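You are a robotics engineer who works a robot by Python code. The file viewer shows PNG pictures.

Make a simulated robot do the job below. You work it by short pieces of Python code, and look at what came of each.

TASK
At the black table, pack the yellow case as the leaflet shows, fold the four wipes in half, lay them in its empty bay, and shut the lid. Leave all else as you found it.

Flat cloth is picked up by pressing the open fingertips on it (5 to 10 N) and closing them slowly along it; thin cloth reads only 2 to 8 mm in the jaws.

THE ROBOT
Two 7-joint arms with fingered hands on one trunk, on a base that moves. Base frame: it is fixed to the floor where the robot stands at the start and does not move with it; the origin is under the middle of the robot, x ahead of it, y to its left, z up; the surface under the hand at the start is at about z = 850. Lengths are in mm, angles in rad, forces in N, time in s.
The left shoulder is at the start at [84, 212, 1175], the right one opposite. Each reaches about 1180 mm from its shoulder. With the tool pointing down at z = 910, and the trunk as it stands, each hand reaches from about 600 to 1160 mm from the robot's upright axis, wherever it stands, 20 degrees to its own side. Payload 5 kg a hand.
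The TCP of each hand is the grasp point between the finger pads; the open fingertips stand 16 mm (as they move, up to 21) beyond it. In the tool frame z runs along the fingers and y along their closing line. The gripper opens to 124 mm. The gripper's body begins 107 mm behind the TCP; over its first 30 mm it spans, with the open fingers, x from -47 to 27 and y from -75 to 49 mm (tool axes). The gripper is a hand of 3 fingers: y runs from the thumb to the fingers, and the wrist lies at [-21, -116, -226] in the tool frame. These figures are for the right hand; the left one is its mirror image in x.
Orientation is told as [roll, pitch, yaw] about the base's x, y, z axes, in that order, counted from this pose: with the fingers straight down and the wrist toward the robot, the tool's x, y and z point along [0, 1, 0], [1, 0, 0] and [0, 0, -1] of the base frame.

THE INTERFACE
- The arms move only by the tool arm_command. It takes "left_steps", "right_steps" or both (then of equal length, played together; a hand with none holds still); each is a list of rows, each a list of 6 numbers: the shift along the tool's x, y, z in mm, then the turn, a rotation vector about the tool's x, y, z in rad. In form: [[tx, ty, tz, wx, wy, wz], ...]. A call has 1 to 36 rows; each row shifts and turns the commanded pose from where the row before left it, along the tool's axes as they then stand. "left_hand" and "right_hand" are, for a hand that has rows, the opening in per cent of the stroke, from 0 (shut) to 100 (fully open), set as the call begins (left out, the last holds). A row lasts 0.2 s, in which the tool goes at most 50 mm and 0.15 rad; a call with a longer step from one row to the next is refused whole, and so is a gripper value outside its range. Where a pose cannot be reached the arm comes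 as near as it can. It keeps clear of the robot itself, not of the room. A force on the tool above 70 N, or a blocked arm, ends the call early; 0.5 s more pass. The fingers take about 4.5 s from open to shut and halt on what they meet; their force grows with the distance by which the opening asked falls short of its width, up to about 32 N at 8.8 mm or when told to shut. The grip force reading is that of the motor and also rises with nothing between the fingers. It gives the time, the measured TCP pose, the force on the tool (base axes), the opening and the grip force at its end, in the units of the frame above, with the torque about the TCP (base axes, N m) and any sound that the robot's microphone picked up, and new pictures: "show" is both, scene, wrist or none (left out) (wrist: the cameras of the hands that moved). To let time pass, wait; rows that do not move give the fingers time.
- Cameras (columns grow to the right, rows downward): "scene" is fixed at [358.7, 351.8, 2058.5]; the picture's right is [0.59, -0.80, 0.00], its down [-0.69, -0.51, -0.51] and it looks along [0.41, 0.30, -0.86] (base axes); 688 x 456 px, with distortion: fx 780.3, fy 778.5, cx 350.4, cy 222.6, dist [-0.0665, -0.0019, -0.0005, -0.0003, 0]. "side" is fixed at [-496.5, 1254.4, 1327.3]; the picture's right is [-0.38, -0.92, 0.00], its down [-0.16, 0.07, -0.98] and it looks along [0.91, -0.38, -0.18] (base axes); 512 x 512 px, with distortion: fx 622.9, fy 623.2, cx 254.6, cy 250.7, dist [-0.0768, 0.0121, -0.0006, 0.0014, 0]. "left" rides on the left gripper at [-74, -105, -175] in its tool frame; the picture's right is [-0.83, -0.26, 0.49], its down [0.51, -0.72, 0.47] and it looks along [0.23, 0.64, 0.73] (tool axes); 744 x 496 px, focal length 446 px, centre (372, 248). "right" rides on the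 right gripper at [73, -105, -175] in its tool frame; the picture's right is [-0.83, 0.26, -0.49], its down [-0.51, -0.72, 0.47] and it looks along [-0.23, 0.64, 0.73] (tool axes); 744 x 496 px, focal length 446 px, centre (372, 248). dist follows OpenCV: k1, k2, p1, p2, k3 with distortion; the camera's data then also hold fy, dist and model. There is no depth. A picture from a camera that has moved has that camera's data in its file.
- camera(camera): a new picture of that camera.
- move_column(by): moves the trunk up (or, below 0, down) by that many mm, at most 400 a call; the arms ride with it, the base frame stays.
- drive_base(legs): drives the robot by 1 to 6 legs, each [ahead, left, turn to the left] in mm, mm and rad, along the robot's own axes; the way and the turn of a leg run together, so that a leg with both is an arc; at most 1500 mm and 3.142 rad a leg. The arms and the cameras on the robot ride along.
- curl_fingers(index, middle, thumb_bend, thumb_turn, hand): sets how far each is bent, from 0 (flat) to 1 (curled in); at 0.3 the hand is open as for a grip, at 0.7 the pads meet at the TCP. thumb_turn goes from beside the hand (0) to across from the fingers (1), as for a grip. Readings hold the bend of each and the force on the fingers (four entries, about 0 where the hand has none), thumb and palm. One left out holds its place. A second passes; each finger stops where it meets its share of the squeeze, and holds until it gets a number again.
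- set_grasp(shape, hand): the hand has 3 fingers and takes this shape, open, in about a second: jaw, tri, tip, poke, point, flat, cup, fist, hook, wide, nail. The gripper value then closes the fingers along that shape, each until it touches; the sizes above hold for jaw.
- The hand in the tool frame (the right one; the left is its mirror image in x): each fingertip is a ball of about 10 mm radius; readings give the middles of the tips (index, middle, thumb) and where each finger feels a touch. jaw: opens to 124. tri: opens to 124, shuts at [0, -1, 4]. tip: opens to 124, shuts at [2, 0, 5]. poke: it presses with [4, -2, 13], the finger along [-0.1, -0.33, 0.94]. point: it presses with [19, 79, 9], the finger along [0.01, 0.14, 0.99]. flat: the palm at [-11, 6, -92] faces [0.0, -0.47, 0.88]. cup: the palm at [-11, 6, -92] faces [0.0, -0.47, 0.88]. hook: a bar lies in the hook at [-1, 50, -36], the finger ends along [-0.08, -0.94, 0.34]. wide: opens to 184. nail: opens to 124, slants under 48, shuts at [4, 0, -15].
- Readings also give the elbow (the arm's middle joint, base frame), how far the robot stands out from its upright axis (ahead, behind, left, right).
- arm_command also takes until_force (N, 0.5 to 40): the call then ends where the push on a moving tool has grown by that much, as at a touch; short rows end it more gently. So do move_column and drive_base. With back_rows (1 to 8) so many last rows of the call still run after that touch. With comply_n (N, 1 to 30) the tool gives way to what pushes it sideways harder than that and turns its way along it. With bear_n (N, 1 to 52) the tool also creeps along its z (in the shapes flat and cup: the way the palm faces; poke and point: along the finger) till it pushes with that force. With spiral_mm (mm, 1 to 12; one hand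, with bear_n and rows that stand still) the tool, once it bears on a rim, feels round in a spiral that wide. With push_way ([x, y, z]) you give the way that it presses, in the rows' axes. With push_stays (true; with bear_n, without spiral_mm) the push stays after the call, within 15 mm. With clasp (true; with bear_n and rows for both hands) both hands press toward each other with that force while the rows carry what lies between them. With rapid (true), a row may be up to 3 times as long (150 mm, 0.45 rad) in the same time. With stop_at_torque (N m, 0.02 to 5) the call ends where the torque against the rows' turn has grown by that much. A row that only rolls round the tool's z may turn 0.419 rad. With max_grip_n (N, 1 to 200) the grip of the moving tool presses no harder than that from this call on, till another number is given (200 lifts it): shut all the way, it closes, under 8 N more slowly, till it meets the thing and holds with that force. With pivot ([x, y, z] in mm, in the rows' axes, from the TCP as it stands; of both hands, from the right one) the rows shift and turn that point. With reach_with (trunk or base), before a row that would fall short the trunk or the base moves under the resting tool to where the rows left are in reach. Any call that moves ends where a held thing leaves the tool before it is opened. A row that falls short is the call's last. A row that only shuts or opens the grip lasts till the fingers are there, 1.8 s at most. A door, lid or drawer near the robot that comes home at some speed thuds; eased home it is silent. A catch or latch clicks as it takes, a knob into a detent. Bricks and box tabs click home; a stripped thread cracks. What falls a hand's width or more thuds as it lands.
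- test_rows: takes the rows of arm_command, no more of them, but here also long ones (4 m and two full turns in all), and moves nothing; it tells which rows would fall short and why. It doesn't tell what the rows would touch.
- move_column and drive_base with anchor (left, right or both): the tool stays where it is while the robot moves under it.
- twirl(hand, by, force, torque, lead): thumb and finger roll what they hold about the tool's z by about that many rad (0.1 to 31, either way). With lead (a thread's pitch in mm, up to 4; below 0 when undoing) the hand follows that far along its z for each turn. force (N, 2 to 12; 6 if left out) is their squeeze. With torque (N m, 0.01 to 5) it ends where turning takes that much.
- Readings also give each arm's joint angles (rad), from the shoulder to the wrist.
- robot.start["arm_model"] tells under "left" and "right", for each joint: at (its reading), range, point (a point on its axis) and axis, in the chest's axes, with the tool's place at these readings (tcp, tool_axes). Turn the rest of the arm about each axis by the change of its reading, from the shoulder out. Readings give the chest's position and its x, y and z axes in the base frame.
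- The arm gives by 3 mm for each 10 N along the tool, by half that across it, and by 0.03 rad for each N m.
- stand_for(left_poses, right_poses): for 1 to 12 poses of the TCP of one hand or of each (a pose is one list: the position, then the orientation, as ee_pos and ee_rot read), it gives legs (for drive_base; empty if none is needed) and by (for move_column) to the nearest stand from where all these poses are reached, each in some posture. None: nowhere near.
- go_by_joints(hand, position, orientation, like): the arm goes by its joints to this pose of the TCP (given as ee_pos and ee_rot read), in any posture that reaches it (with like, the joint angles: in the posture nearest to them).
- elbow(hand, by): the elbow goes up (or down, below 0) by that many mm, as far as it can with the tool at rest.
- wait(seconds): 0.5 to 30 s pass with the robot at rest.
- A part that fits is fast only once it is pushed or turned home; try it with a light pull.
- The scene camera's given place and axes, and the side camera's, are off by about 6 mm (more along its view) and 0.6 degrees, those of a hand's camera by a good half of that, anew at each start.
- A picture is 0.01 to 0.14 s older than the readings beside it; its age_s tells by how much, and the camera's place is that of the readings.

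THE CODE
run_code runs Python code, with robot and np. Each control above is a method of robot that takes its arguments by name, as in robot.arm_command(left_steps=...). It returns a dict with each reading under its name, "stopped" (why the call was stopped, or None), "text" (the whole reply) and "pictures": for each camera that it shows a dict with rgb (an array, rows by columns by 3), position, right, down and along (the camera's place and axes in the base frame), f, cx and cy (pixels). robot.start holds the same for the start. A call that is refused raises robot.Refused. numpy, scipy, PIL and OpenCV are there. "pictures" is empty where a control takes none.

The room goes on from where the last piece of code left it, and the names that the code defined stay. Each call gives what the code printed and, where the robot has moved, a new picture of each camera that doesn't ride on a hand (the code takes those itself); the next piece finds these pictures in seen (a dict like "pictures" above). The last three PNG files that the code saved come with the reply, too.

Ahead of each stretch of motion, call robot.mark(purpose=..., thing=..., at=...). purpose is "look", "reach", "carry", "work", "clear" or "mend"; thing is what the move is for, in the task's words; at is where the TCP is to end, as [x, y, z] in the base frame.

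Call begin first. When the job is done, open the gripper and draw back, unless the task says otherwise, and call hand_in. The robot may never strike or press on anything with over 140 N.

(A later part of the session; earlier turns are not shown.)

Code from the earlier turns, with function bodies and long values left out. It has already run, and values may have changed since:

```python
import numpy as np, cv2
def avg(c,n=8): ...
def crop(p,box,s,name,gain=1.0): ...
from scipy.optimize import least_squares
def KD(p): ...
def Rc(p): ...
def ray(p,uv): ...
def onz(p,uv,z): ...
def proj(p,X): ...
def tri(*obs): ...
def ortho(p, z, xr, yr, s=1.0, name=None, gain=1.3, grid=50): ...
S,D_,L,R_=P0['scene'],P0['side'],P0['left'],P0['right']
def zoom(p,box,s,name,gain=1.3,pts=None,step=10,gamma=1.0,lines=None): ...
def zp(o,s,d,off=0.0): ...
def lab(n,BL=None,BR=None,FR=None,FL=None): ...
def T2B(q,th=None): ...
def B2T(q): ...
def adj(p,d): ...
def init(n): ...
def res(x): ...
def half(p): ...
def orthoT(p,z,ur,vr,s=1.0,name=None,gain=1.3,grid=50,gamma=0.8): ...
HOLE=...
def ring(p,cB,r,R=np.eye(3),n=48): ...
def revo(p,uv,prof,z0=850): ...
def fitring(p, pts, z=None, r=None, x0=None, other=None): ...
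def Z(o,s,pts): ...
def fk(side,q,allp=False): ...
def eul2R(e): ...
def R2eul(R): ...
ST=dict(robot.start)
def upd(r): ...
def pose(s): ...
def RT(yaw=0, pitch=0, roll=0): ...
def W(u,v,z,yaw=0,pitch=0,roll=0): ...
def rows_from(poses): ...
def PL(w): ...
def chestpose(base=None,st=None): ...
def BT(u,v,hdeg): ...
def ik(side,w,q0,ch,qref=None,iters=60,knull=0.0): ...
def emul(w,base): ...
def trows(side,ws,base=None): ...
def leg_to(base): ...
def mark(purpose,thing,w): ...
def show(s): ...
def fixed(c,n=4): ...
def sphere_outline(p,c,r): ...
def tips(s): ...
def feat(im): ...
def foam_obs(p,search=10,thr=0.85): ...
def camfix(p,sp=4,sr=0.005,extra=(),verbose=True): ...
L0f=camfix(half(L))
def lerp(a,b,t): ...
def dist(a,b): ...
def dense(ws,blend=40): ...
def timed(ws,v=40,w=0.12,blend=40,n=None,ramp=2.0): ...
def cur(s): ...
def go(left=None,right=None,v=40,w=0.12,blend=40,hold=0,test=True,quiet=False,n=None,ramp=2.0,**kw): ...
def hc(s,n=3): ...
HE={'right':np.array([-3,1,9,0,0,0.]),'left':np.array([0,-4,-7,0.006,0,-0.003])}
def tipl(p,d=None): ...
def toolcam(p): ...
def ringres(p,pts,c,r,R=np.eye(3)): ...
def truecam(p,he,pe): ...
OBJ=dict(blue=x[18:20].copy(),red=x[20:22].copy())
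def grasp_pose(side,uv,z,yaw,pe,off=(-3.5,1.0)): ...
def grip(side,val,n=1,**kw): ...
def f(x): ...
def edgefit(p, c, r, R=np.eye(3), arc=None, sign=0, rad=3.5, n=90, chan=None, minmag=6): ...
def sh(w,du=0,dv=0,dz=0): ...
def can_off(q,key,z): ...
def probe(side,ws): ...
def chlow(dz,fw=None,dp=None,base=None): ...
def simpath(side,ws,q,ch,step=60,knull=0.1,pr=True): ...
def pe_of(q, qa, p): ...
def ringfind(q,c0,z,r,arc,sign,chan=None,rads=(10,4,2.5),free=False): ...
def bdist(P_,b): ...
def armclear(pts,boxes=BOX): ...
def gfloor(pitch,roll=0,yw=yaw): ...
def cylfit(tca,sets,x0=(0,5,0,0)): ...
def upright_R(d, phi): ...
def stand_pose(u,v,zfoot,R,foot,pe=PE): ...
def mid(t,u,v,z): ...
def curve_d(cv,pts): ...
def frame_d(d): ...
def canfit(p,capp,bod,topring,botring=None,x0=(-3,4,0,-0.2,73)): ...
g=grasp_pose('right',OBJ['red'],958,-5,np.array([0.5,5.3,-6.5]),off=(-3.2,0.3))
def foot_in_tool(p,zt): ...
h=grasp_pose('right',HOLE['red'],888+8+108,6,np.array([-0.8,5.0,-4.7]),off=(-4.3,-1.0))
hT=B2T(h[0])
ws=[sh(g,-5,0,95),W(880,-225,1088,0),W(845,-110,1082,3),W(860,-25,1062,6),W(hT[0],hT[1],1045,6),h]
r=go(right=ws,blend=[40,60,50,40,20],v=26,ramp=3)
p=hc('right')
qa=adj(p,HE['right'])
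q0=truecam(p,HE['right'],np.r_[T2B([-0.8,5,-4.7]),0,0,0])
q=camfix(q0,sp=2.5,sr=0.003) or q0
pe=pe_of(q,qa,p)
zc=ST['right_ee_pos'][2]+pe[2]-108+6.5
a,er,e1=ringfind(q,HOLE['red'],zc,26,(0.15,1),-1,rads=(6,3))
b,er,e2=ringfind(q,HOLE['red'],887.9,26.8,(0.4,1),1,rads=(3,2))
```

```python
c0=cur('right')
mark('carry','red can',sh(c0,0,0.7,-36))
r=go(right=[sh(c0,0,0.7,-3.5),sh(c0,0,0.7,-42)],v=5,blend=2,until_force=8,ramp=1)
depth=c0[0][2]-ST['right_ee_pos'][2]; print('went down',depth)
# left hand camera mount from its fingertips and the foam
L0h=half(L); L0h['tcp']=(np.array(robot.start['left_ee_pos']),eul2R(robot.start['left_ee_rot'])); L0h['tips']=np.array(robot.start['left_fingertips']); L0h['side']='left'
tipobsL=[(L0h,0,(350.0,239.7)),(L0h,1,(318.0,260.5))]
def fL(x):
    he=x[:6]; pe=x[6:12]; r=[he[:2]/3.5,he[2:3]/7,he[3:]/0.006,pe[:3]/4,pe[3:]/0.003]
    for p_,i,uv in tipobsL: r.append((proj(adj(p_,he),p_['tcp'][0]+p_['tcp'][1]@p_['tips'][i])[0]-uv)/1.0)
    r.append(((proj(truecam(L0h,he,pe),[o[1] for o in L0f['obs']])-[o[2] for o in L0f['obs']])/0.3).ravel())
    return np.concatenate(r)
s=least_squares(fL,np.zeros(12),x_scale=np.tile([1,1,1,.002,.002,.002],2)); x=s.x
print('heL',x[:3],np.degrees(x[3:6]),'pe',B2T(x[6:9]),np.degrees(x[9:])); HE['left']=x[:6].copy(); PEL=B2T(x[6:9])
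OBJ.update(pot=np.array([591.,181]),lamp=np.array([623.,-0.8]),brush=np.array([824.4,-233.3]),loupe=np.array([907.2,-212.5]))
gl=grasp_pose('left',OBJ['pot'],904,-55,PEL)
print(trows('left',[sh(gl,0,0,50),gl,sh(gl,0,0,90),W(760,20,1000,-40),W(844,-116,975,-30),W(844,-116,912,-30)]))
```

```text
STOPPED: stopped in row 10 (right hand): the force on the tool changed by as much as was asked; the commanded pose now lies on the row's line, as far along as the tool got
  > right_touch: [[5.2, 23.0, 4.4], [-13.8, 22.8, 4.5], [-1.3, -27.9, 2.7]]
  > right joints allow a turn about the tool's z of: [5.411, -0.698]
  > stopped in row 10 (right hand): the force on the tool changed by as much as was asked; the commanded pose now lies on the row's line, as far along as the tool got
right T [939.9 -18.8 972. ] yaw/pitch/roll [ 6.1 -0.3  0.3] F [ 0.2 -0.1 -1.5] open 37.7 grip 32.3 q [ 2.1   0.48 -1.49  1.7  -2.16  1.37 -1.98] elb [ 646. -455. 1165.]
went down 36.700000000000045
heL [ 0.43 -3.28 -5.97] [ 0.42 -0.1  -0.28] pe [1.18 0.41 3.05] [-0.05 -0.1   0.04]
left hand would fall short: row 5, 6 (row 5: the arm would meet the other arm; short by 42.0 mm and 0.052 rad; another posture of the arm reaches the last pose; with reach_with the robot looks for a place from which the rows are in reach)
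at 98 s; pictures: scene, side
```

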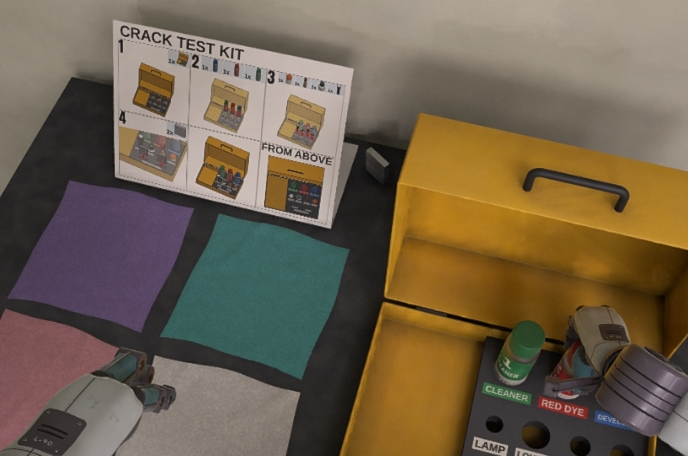

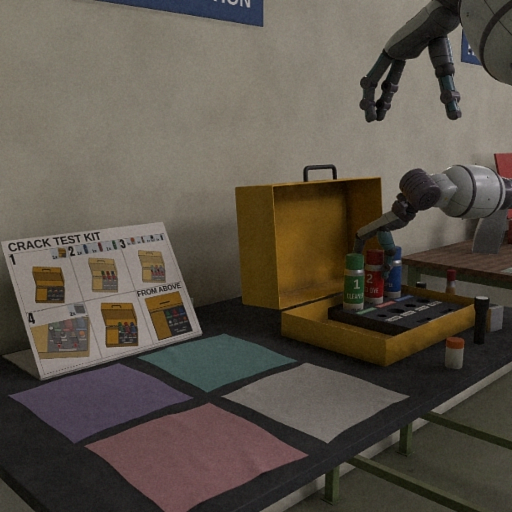

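```python
c0=cur('right')
wl=[W(585,250,1090,-40),sh(gl,0,0,52)]
q,o=simpath('left',[cur('left')]+wl+[gl,sh(gl,0,0,90),W(760,20,1000,-40),W(844,-116,975,-30),W(844,-116,912,-30)],np.array(ST['left_joint angles']),chestpose(),knull=0.05)
mark('clear','red can',sh(c0,0,0,100))
r=grip('right',58,1)
mark('reach','pot',gl)
r=go(right=[sh(c0,0,0,100),W(880,-130,1082,4),W(830,-375,1050,0)],left=wl,blend=[25,70],right_hand=50,left_hand=56)
p=hc('left'); qa=adj(p,HE['left']); q0=truecam(p,HE['left'],np.r_[T2B(PEL),0,0,0])
zoom(p,(0,0,744,496),1.8,'a.png',1.2,gamma=0.8,step=20,lines=revo(q0,OBJ['pot'],[(0,17.5),(58,18.5)])+tipl(p));
```

```text
[ 585.  250. 1090.] [ 0.78  1.37  0.31  2.43  1.73 -1.43  0.19] err 0 0.0 elb [ 249.  625. 1097.] wr [ 510.  341. 1315.]
[586. 179. 953.] [ 0.83  1.32 -0.15  2.5   1.52 -1.2   0.  ] err 0 0.0 elb [ 265.  616. 1061.] wr [ 537.  287. 1178.]
[586. 179. 901.] [ 0.7   1.32 -0.18  2.49  1.41 -1.1  -0.03] err 0 0.0 elb [ 250.  616. 1054.] wr [ 537.  287. 1126.]
[586. 179. 991.] [ 0.96  1.32 -0.17  2.49  1.6  -1.26  0.03] err 0 0.0 elb [ 279.  616. 1072.] wr [ 537.  287. 1216.]
[ 760.   20. 1000.] [ 1.58  0.74 -0.78  2.18  1.13 -1.54  0.46] err 0 0.0 elb [ 528.  460. 1002.] wr [ 685.  111. 1225.]
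[ 844. -116.  975.] [ 1.72  0.45 -1.02  1.92  0.89 -1.54  0.68] err 0 0.0 elb [ 615.  338. 1015.] wr [ 754.  -40. 1200.]
[ 844. -116.  912.] [ 1.66  0.48 -1.08  1.92  0.82 -1.45  0.69] err 0 0.0 elb [599. 348. 990.] wr [ 754.  -40. 1137.]
right T [939.7 -18.7 972. ] yaw/pitch/roll [ 6.1 -0.3  0.3] F [-0.1 -0.2  0. ] open 72.5 grip 0.1 q [ 2.1   0.48 -1.49  1.7  -2.16  1.37 -1.98] elb [ 646. -455. 1165.]
  tips [[8.5, 45.1, 4.9], [-15.8, 46.7, 5.2], [-0.3, -47.8, 3.8]] ff [0.0, 0.0, 0.1, 0.1, 0.0, 0.1] {'left_mean force': [-0.06, -0.07, 0.28], 'right_mean force': [0.23, -0.05, -0.14], "right joints allow a turn about the tool's z of": [5.411, -0.698]}
  > left joints allow a turn about the tool's z of: [3.491, 0.0]
  > right joints allow a turn about the tool's z of: [5.411, -0.524]
left T [586.5 179.8 953.1] yaw/pitch/roll [-55.1   0.   -0.1] F [-0.2 -0.1  0.1] open 69.6 grip 0.0 q [ 0.78  1.17 -0.04  2.49  1.49 -1.36 -0.01] elb [275. 594. 996.]
right T [ 829.1 -373.8 1050.8] yaw/pitch/roll [-0.1  0.3  0.1] F [ 0.   0.  -0.1] open 61.0 grip 0.0 q [ 2.15  1.21 -1.37  2.07 -1.95  1.34 -2.26] elb [ 407. -704. 1185.]
at 103 s; pictures: scene, side, a.png
```

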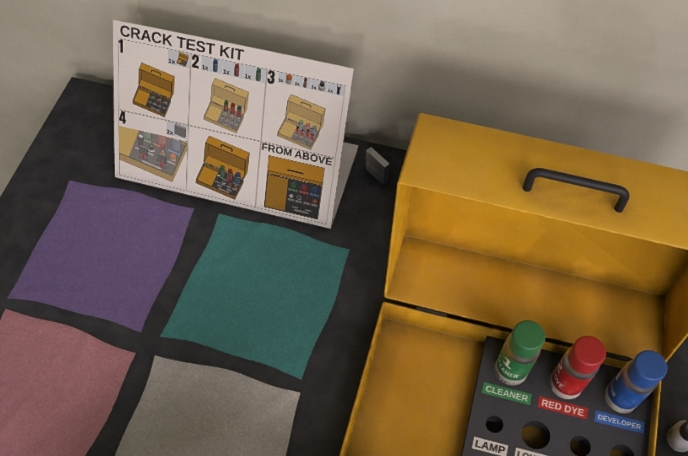

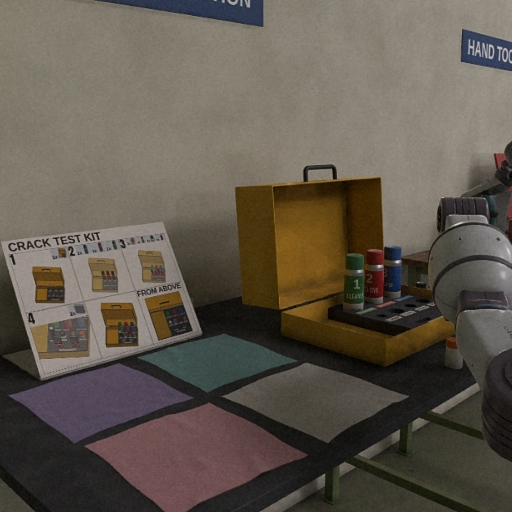

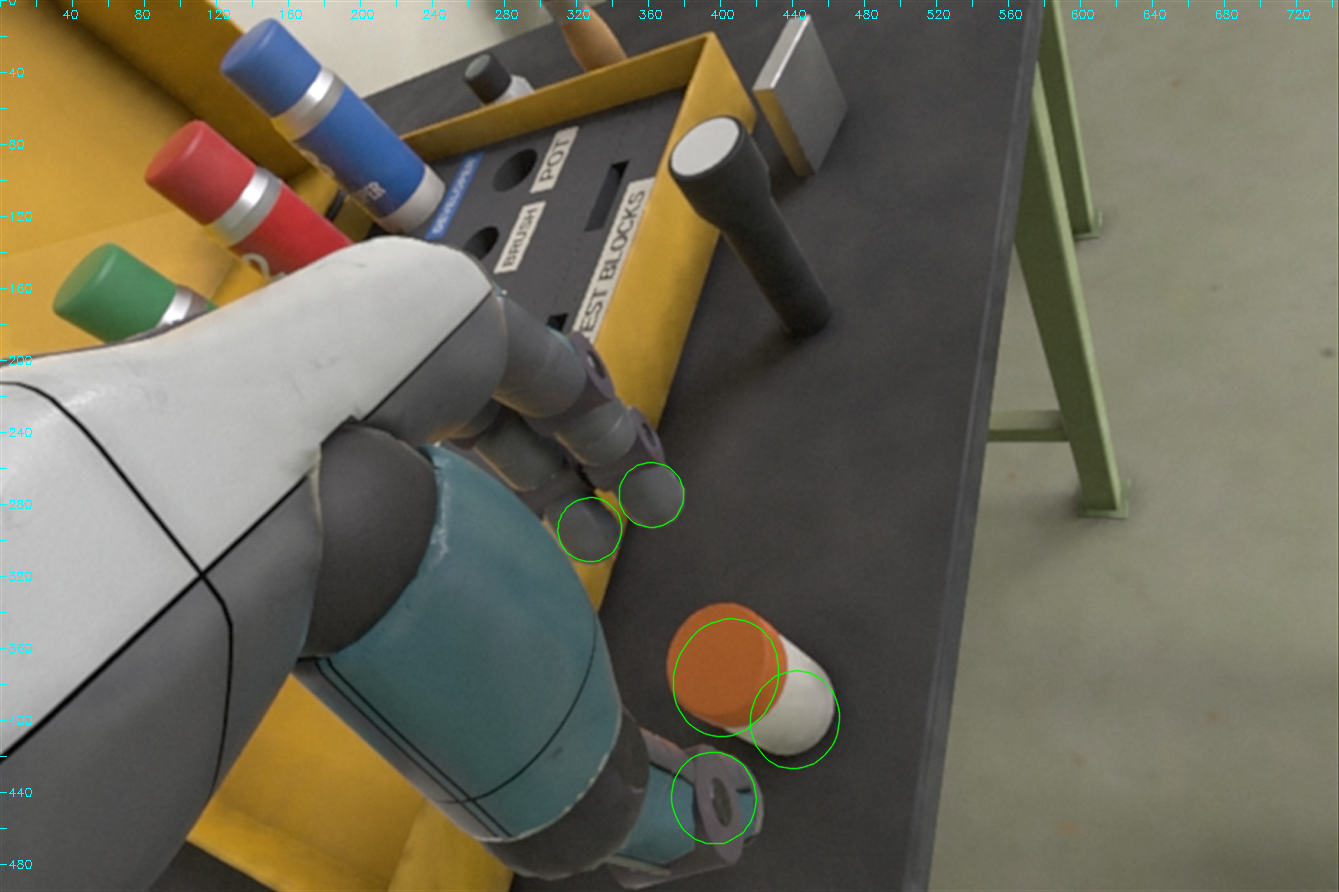

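```python
pP=p; q=camfix(q0,sp=3,sr=0.003); pe=pe_of(q,qa,p); print(pe)
a,er,e1=ringfind(q,(593,177),908,18.5,(-1,0.1),-1,chan=(1,0,-1),free=True); print('lid top',a,er)
b,er,e2=ringfind(q,(593,177),851,17.3,(0.15,1),-1,free=True); print('foot',b,er)
zoom(q,(350,310,490,440),7,'a.png',1.2,gamma=0.8,pts=e1+e2)
zoom(q,(360,0,490,200),6,'b.png',1.3,gamma=0.7,lines=revo(q,OBJ['lamp'],[(0,12.3),(108.8,14.5)]))
zoom(q,(290,240,400,330),8,'c.png',1.3,gamma=0.7,lines=tipl(p))
qq_,o=simpath('left',[cur('left'),gl,sh(gl,0,0,90),W(760,20,1000,-40),W(844,-116,975,-30),W(844,-116,912,-30)],np.array(ST['left_joint angles']),chestpose(),knull=0.0)
```

```text
camfix ['dev', 'dev', 'bru', 'bru', 'pot', 'pot'] rms px 0.43 d cam [ 0.1  3.9 -2.1] [-0.06 -0.11 -0.11] shift T [-1.2  4.3 -0.4]
[0.19 5.01 2.77]
lid top [593.69 180.78  18.6 ] 0.06392789857540038
foot [593.27 180.98  18.23] 0.03490373548092407
[586. 179. 901.] [ 0.64  1.14 -0.04  2.49  1.38 -1.29 -0.06] err 0 0.0 elb [250. 589. 976.] wr [ 537.  286. 1126.]
[586. 179. 991.] [ 0.91  1.18 -0.06  2.49  1.57 -1.41  0.03] err 0 0.0 elb [ 295.  595. 1011.] wr [ 537.  286. 1216.]
[ 760.   20. 1000.] [ 1.5   0.67 -0.67  2.18  1.09 -1.63  0.42] err 0 0.0 elb [530. 436. 967.] wr [ 685.  111. 1225.]
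[ 844. -116.  975.] [ 1.6   0.37 -0.87  1.92  0.8  -1.64  0.59] err 0 0.0 elb [606. 306. 966.] wr [ 754.  -40. 1200.]
[ 844. -116.  912.] [ 1.52  0.4  -0.91  1.92  0.73 -1.56  0.58] err 0 0.0 elb [584. 315. 934.] wr [ 754.  -40. 1137.]
at 103 s; pictures: a.png, b.png, c.png
```

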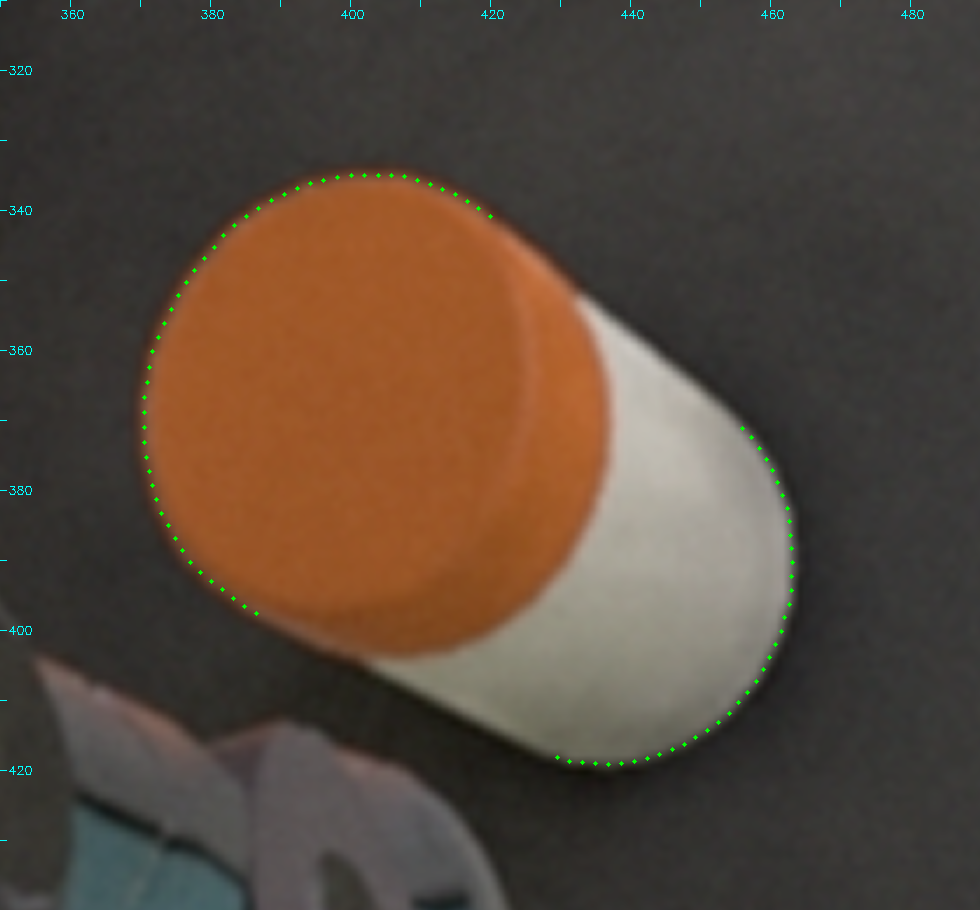

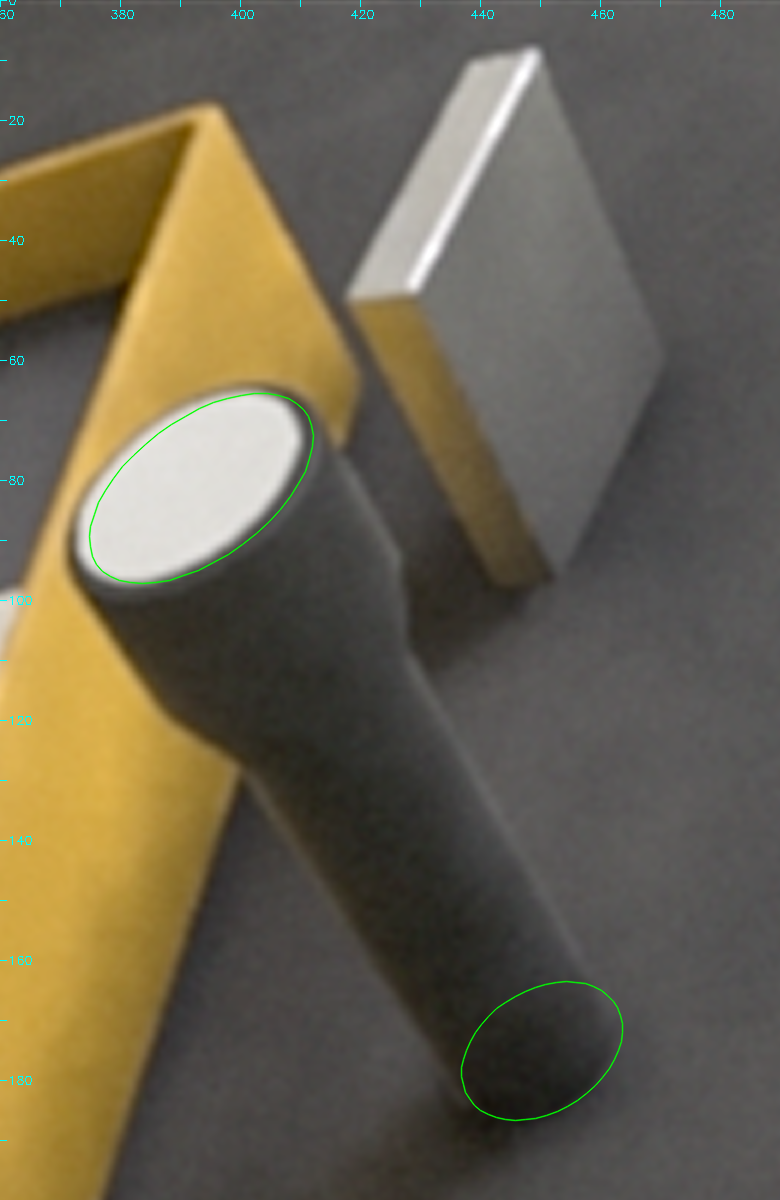

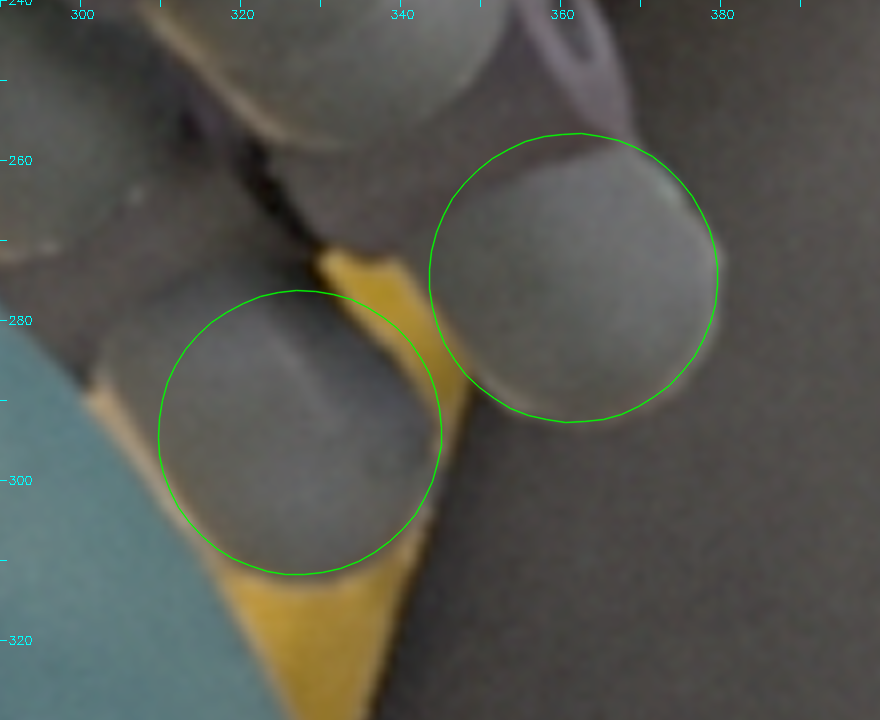

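```python
OBJ['pot']=np.array([593.5,180.9]); PELp=pe.copy()
gl=grasp_pose('left',OBJ['pot'],902,-55,pe,off=(-3.2,0.8)); mark('reach','pot',gl)
r=upd(robot.elbow(hand='left',by=160)); print(r['stopped']); show('left')
qq_,o=simpath('left',[cur('left'),gl,sh(gl,0,0,90),W(760,20,1000,-40),W(844,-116,975,-30),W(844,-116,912,-30)],np.array(ST['left_joint angles']),chestpose(),knull=0.0)
p=hc('left'); q0=truecam(p,HE['left'],np.r_[T2B(pe),0,0,0]); qa=adj(p,HE['left']); q=camfix(q0,sp=3,sr=0.003); pe=pe_of(q,qa,p); print(pe)
a,er,e1=ringfind(q,(593,181),908,18.5,(-1,0.1),-1,chan=(1,0,-1),free=True); print('lid top',a,er)
```

```text
None
left T [586.8 180.1 953.3] yaw/pitch/roll [-55.2  -0.    0. ] F [ 0.1 -0.   0.1] open 69.6 grip 0.1 q [ 1.4   1.5  -0.81  2.49  1.57 -0.99  0.  ] elb [ 258.  629. 1152.]
[590. 175. 899.] [ 1.32  1.47 -0.88  2.48  1.43 -0.91  0.02] err 0 0.0 elb [ 264.  627. 1136.] wr [ 541.  282. 1125.]
[590. 175. 989.] [ 1.47  1.47 -0.76  2.48  1.63 -1.07  0.03] err 0 0.0 elb [ 272.  627. 1148.] wr [ 541.  282. 1215.]
[ 760.   20. 1000.] [ 1.67  0.8  -0.9   2.18  1.17 -1.45  0.5 ] err 0 0.0 elb [ 526.  480. 1039.] wr [ 685.  111. 1225.]
[ 844. -116.  975.] [ 1.74  0.47 -1.05  1.92  0.91 -1.51  0.7 ] err 0 0.0 elb [ 616.  343. 1026.] wr [ 754.  -40. 1200.]
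[ 844. -116.  912.] [ 1.67  0.48 -1.09  1.92  0.83 -1.44  0.7 ] err 0 0.0 elb [600. 350. 994.] wr [ 754.  -40. 1137.]
camfix ['dev', 'dev', 'bru', 'bru', 'pot', 'pot'] rms px 0.23 d cam [-1.   1.1 -0.8] [-0.07 -0.12 -0.24] shift T [0.4 1.5 0.5]
[0.77 6.9  3.32]
lid top [594.48 181.46  18.63] 0.04474132274024889
at 105 s; pictures: scene, side
```

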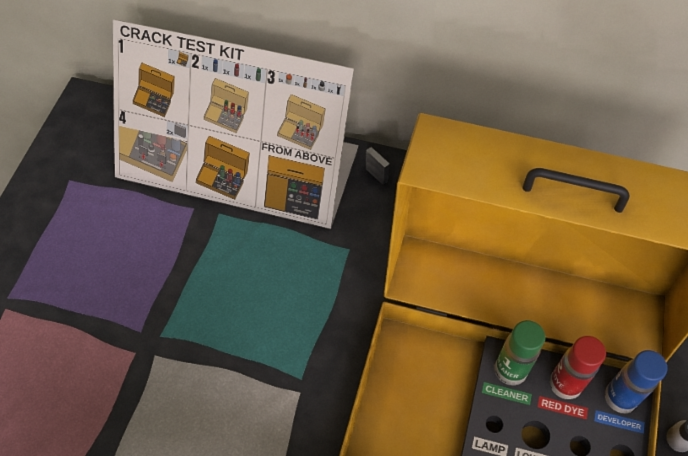

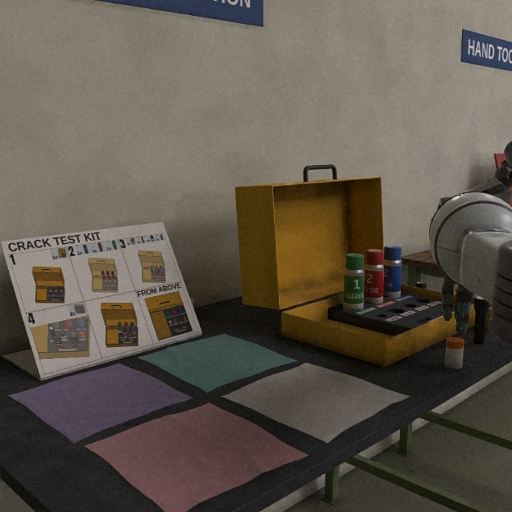

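```python
OBJ['pot']=a[:2].copy()
gl=grasp_pose('left',OBJ['pot'],902,-55,pe,off=(-3.2,0.8)); mark('reach','pot',gl)
r=go(left=[sh(gl,0,0,30),gl],v=20,blend=10,left_hand=44)
r=grip('left',0,2,max_grip_n=20)
p=hc('left'); zoom(p,(280,240,500,460),4,'b.png',1.3,gamma=0.7,lines=tipl(p))
PELh=np.array([0.5,4.5,3.0])
h=grasp_pose('left',HOLE['pot'],888+8+52,-30,PELh,off=(-3.2,0.0)); hT=B2T(h[0])
ws=[sh(gl,0,0,85),W(735,60,990,-42),W(hT[0],hT[1],985,-30),h]
print(trows('left',ws+[sh(h,0,0,-40)]))
```

```text
> left joints allow a turn about the tool's z of: [3.491, 0.0]
left T [590.9 173.8 898.5] yaw/pitch/roll [-55.2   0.   -0.1] F [ 0.1 -0.2  0.1] open 54.0 grip 0.1 q [ 1.31  1.47 -0.87  2.48  1.43 -0.92  0.02] elb [ 266.  627. 1133.]
left T [591.1 173.9 898.8] yaw/pitch/roll [-55.2  -0.    0. ] F [0.1 0.1 0.2] open 26.3 grip 16.4 q [ 1.31  1.47 -0.87  2.48  1.43 -0.92  0.02] elb [ 266.  627. 1133.]
  tips [[-7.8, 21.9, 5.1], [16.3, 22.0, 3.2], [1.2, -27.6, 4.3]] ff [10.8, 3.6, 0.1, 0.0, 14.0, 0.0] {'left_mean force': [0.08, -0.13, 0.27], 'left_touch': [[-5.7, 15.1, 6.2], [11.9, 15.5, 5.0], [1.4, -19.1, 3.5]], 'right_mean force': [-0.06, -0.03, -0.01], "left joints allow a turn about the tool's z of": [3.491, 0.0]}
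every row is in reach
at 108 s; pictures: scene, side, b.png
```

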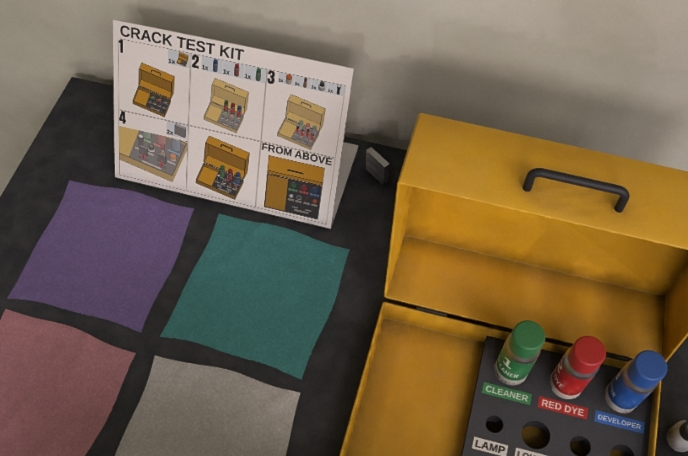

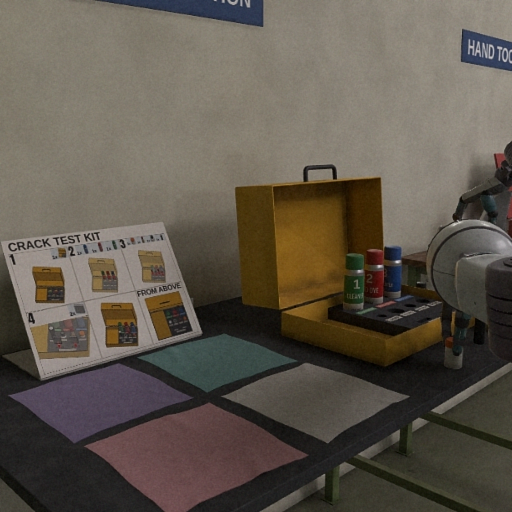

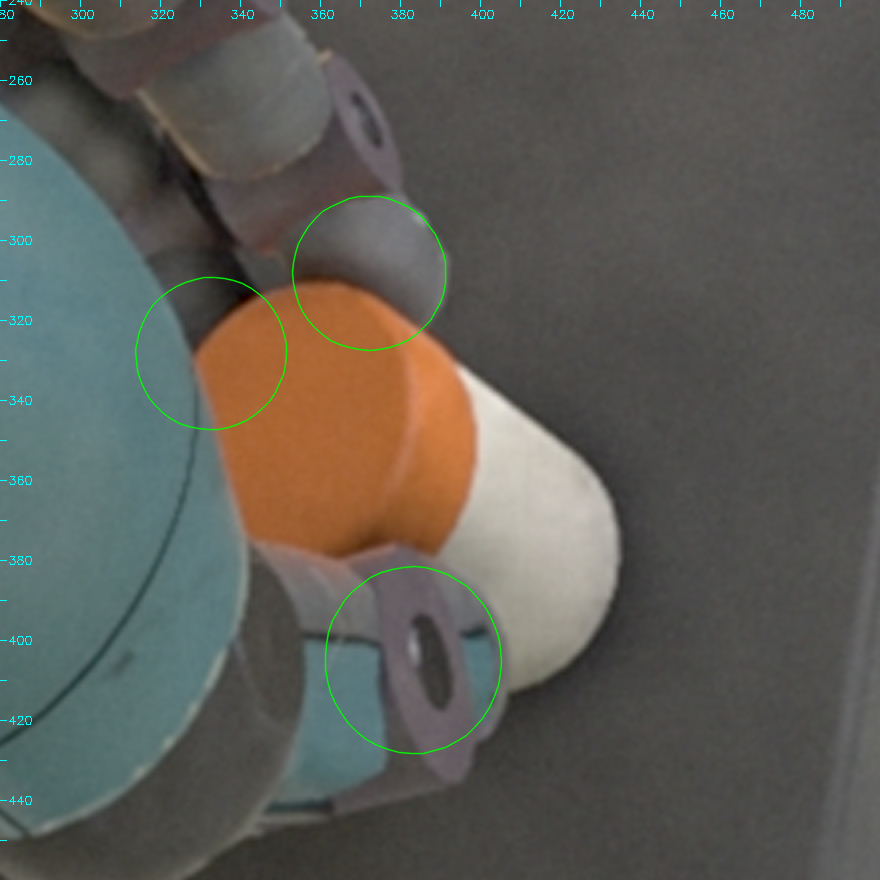

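```python
def foot_tool(p,zt,r,sign=-1,arc=(0.15,1),chan=None,rads=(7,3),c0=None):
    tca=toolcam(dict(adj(p,HE[p['side']]),tcp=p['tcp']))
    c=np.array([-3. if p['side']=='right' else 3.,0,zt]) if c0 is None else np.array([c0[0],c0[1],zt])
    for rad in rads:
        e=edgefit(tca,c,r,arc=arc,sign=sign,rad=rad,chan=chan)
        s=least_squares(lambda x:ringres(tca,e,np.array([x[0],x[1],zt]),r),c[:2],loss='soft_l1',f_scale=0.3); c[:2]=s.x
    return c,len(e),np.median(np.abs(s.fun)).round(2)
f0=foot_tool(p,51,18.1); print(f0)
mark('carry','pot',h)
r=go(left=[sh(gl,0,0,16)],v=9,ramp=1,hold=1,left_hand=0)
p=hc('left'); f1=foot_tool(p,51,18.1); print(f1)
if np.linalg.norm(f1[0]-f0[0])<2.5 and ST['left_gripper_force']>15:
    h=grasp_pose('left',HOLE['pot'],888+8+52,-30,PELh,off=(-f1[0][0],f1[0][1])); hT=B2T(h[0])
    ws=[sh(gl,0,0,85),W(735,60,990,-42),W(hT[0],hT[1],985,-30),h]
    r=go(left=ws,blend=[35,60,25],v=30,ramp=2.5)
    p=hc('left'); qa=adj(p,HE['left']); q0=truecam(p,HE['left'],np.r_[T2B(PELh),0,0,0]); q=camfix(q0,sp=3,sr=0.003) or q0; pe=pe_of(q,qa,p); print(pe)
    zoom(q,(250,150,650,496),3,'a.png',1.3,gamma=0.7,lines=[ring(q,T2B([*HOLE['pot'][:2],887.9]),18.6)])
```

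```text
(array([ 3.68, -0.46, 51.  ]), 32, np.float64(0.05))
  > left_touch: [[-6.5, 16.0, 6.1], [12.2, 15.3, 4.8], [1.8, -19.1, 4.2]]
  > left joints allow a turn about the tool's z of: [3.491, 0.0]
left T [590.8 173.8 915.1] yaw/pitch/roll [-55.2  -0.    0. ] F [ 0.2  0.  -0.3] open 25.9 grip 20.5 q [ 1.33  1.47 -0.84  2.48  1.47 -0.94  0.02] elb [ 266.  627. 1136.]
(array([ 3.44, -0.48, 51.  ]), 33, np.float64(0.07))
  > left_touch: [[-6.6, 15.8, 6.7], [11.7, 15.1, 5.0], [0.9, -18.4, 3.8]]
  > left joints allow a turn about the tool's z of: [3.491, -2.269]
left T [ 842.7 -123.1  945. ] yaw/pitch/roll [-29.9  -0.1  -0.1] F [-0.  -0.1 -0.4] open 25.9 grip 19.6 q [ 1.75  0.48 -1.12  1.92  0.89 -1.46  0.74] elb [ 614.  347. 1024.]
camfix ['pot', 'pot'] rms px 0.18 d cam [-0.8  1.7  0.7] [-0.03 -0.03 -0.04] shift T [ 0.4  1.8 -1. ]
[0.85 6.42 2.04]
at 114 s; pictures: scene, side, a.png
```

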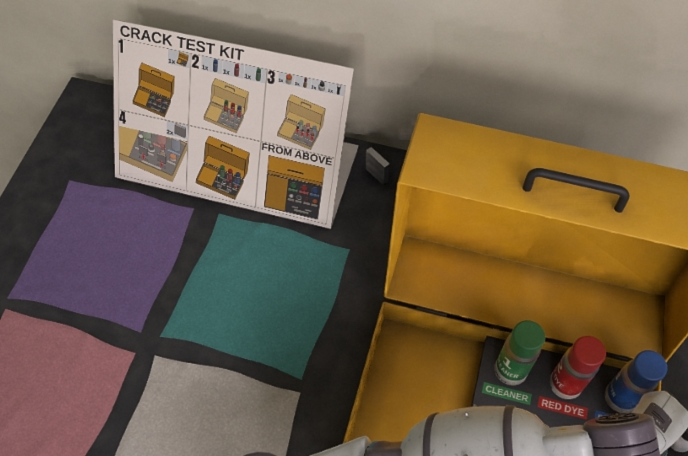

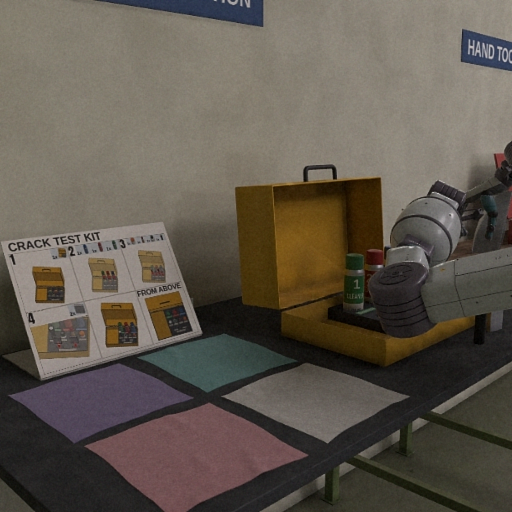

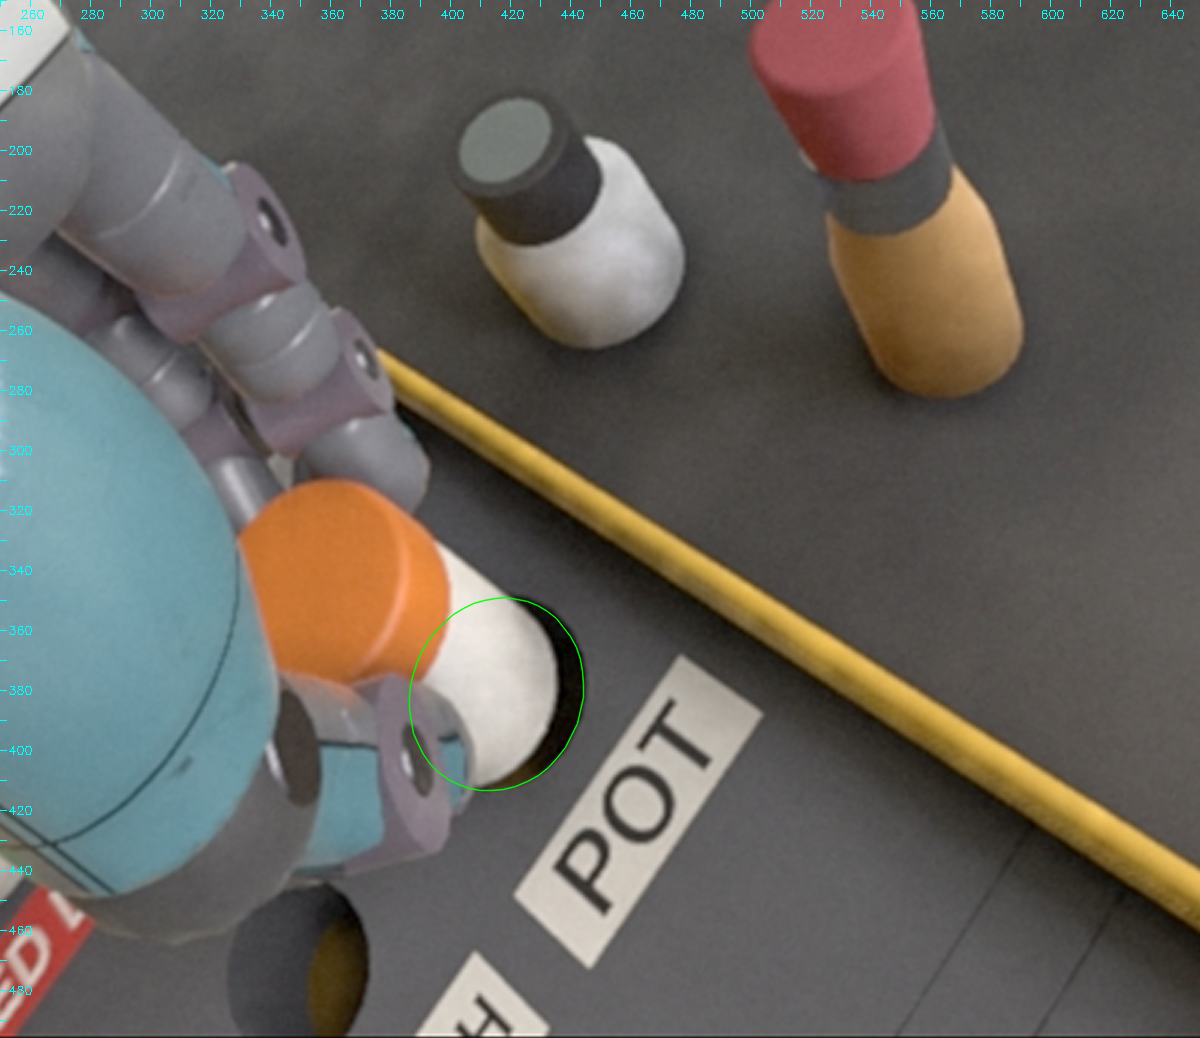

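```python
zc=ST['left_ee_pos'][2]+pe[2]-51
a,er,e1=ringfind(q,HOLE['pot'],zc,18.1,(0.15,1),-1,rads=(5,3)); print('pot',a,er,zc)
b,er,e2=ringfind(q,HOLE['pot'],887.9,18.7,(0.15,1),1,rads=(3,2)); print('hole',b,er, ringfind(q,HOLE['pot'],887.9,18.7,(0.15,1),1,rads=(3,2),free=True)[0])
zoom(q,(370,330,470,430),9,'a.png',1.2,gamma=0.7,pts=e1+e2)
print('tips',[B2T(t)+pe for t in tips('left')])
print('wall inner top',[B2T(onz(q,uv,911))[1] for uv in Z((250,150),3,[(400,390),(800,665),(1190,920)])],'outer',[B2T(onz(q,uv,911))[1] for uv in Z((250,150),3,[(400,360),(800,620),(1190,868)])])
for n,uv in dict(loupe=(505,140)).items(): print(n,B2T(onz(q,Z((250,150),3,[uv])[0],910)))
pPot=p;qPot=q
zoom(q,(390,110,610,300),5.5,'b.png',1.2,gamma=0.7,lines=revo(q,OBJ['loupe'],[(0,21),(60,14.5)])+revo(q,OBJ['brush'],[(0,15),(107,13)]));
```

```text
pot [ 844.38 -113.89   18.1 ] 0.033003430319164195 896.0400423587203
hole [ 843.84 -116.51   18.7 ] 0.04377102603177008 [ 844.07 -116.44   18.9 ]
tips [array([ 858.08, -134.77,  942.21]), array([ 870.9 , -114.1 ,  943.06]), array([ 821.06, -103.88,  943.39])]
wall inner top [np.float64(-153.3108974965938), np.float64(-150.8061434421574), np.float64(-150.71571924734994)] outer [np.float64(-158.667190303292), np.float64(-156.8853648879752), np.float64(-156.42352951178853)]
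loupe [ 907.52 -213.47  910.  ]
at 114 s; pictures: a.png, b.png
```

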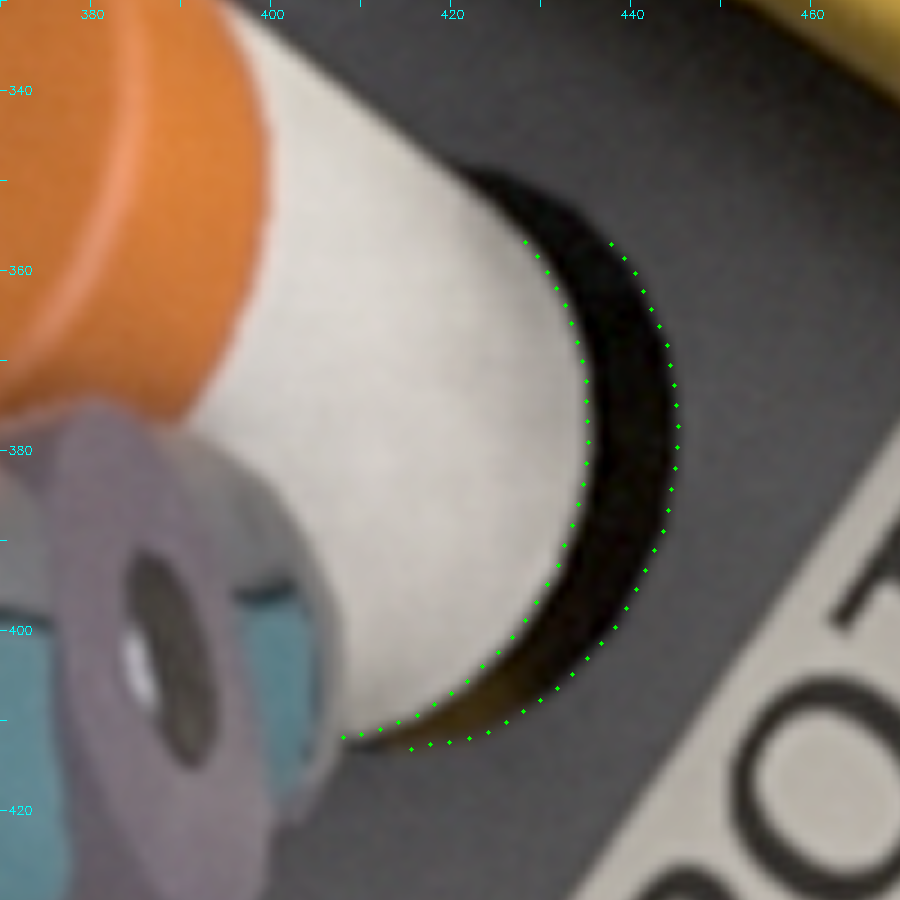

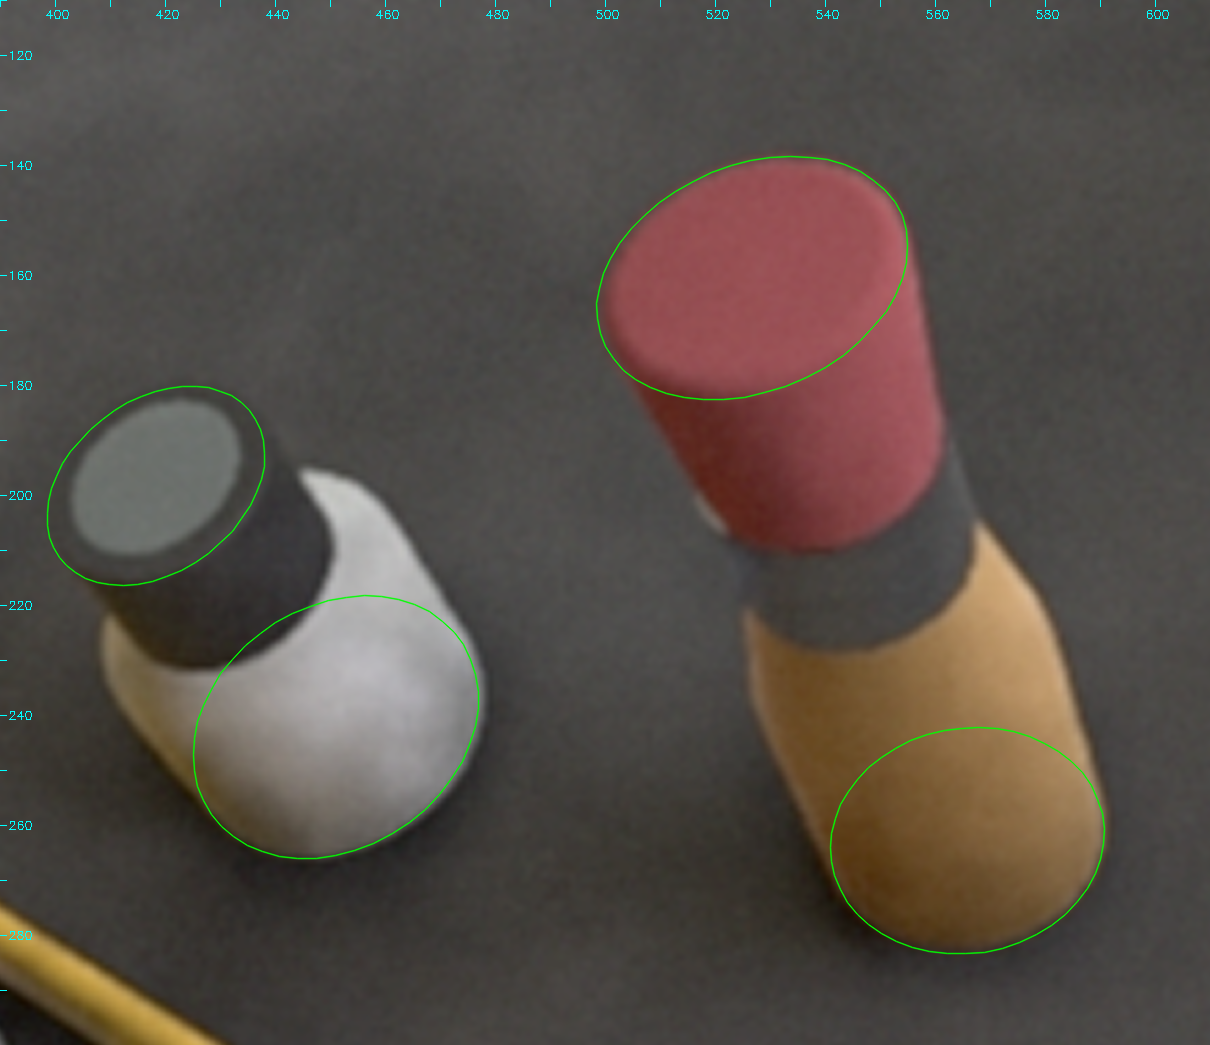

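```python
def insert(side,name,du,dv,depth,pre=3.5,force=6):
    c0=cur(side); mark('carry',name,sh(c0,du,dv,-depth))
    r=go(**{side:[sh(c0,du,dv,-pre),sh(c0,du,dv,-depth-6)]},v=5,blend=2,until_force=force,ramp=1,quiet=True); show(side)
    dd=c0[0][2]-ST[side+'_ee_pos'][2]; print('went down',round(dd,1),'of',depth); return dd
dd=insert('left','pot',-0.5,-2.6,37)
p=hc('left'); zoom(p,(250,150,650,496),3,'a.png',1.3,gamma=0.7);
```

```text
STOPPED: stopped in row 10 (left hand): the force on the tool changed by as much as was asked; the commanded pose now lies on the row's line, as far along as the tool got
  > left_touch: [[-5.5, 16.4, 5.4], [12.2, 15.0, 3.7], [1.7, -19.1, 4.0]]
  > left joints allow a turn about the tool's z of: [3.665, -2.269]
  > stopped in row 10 (left hand): the force on the tool changed by as much as was asked; the commanded pose now lies on the row's line, as far along as the tool got
left T [ 841.5 -126.4  906.4] yaw/pitch/roll [-29.9  -0.   -0.1] F [ 0.4 -0.1  1.1] open 26.6 grip 20.5 q [ 1.69  0.48 -1.14  1.92  0.83 -1.42  0.74] elb [ 606.  347. 1002.]
went down 38.6 of 37
at 117 s; pictures: scene, side, a.png
```

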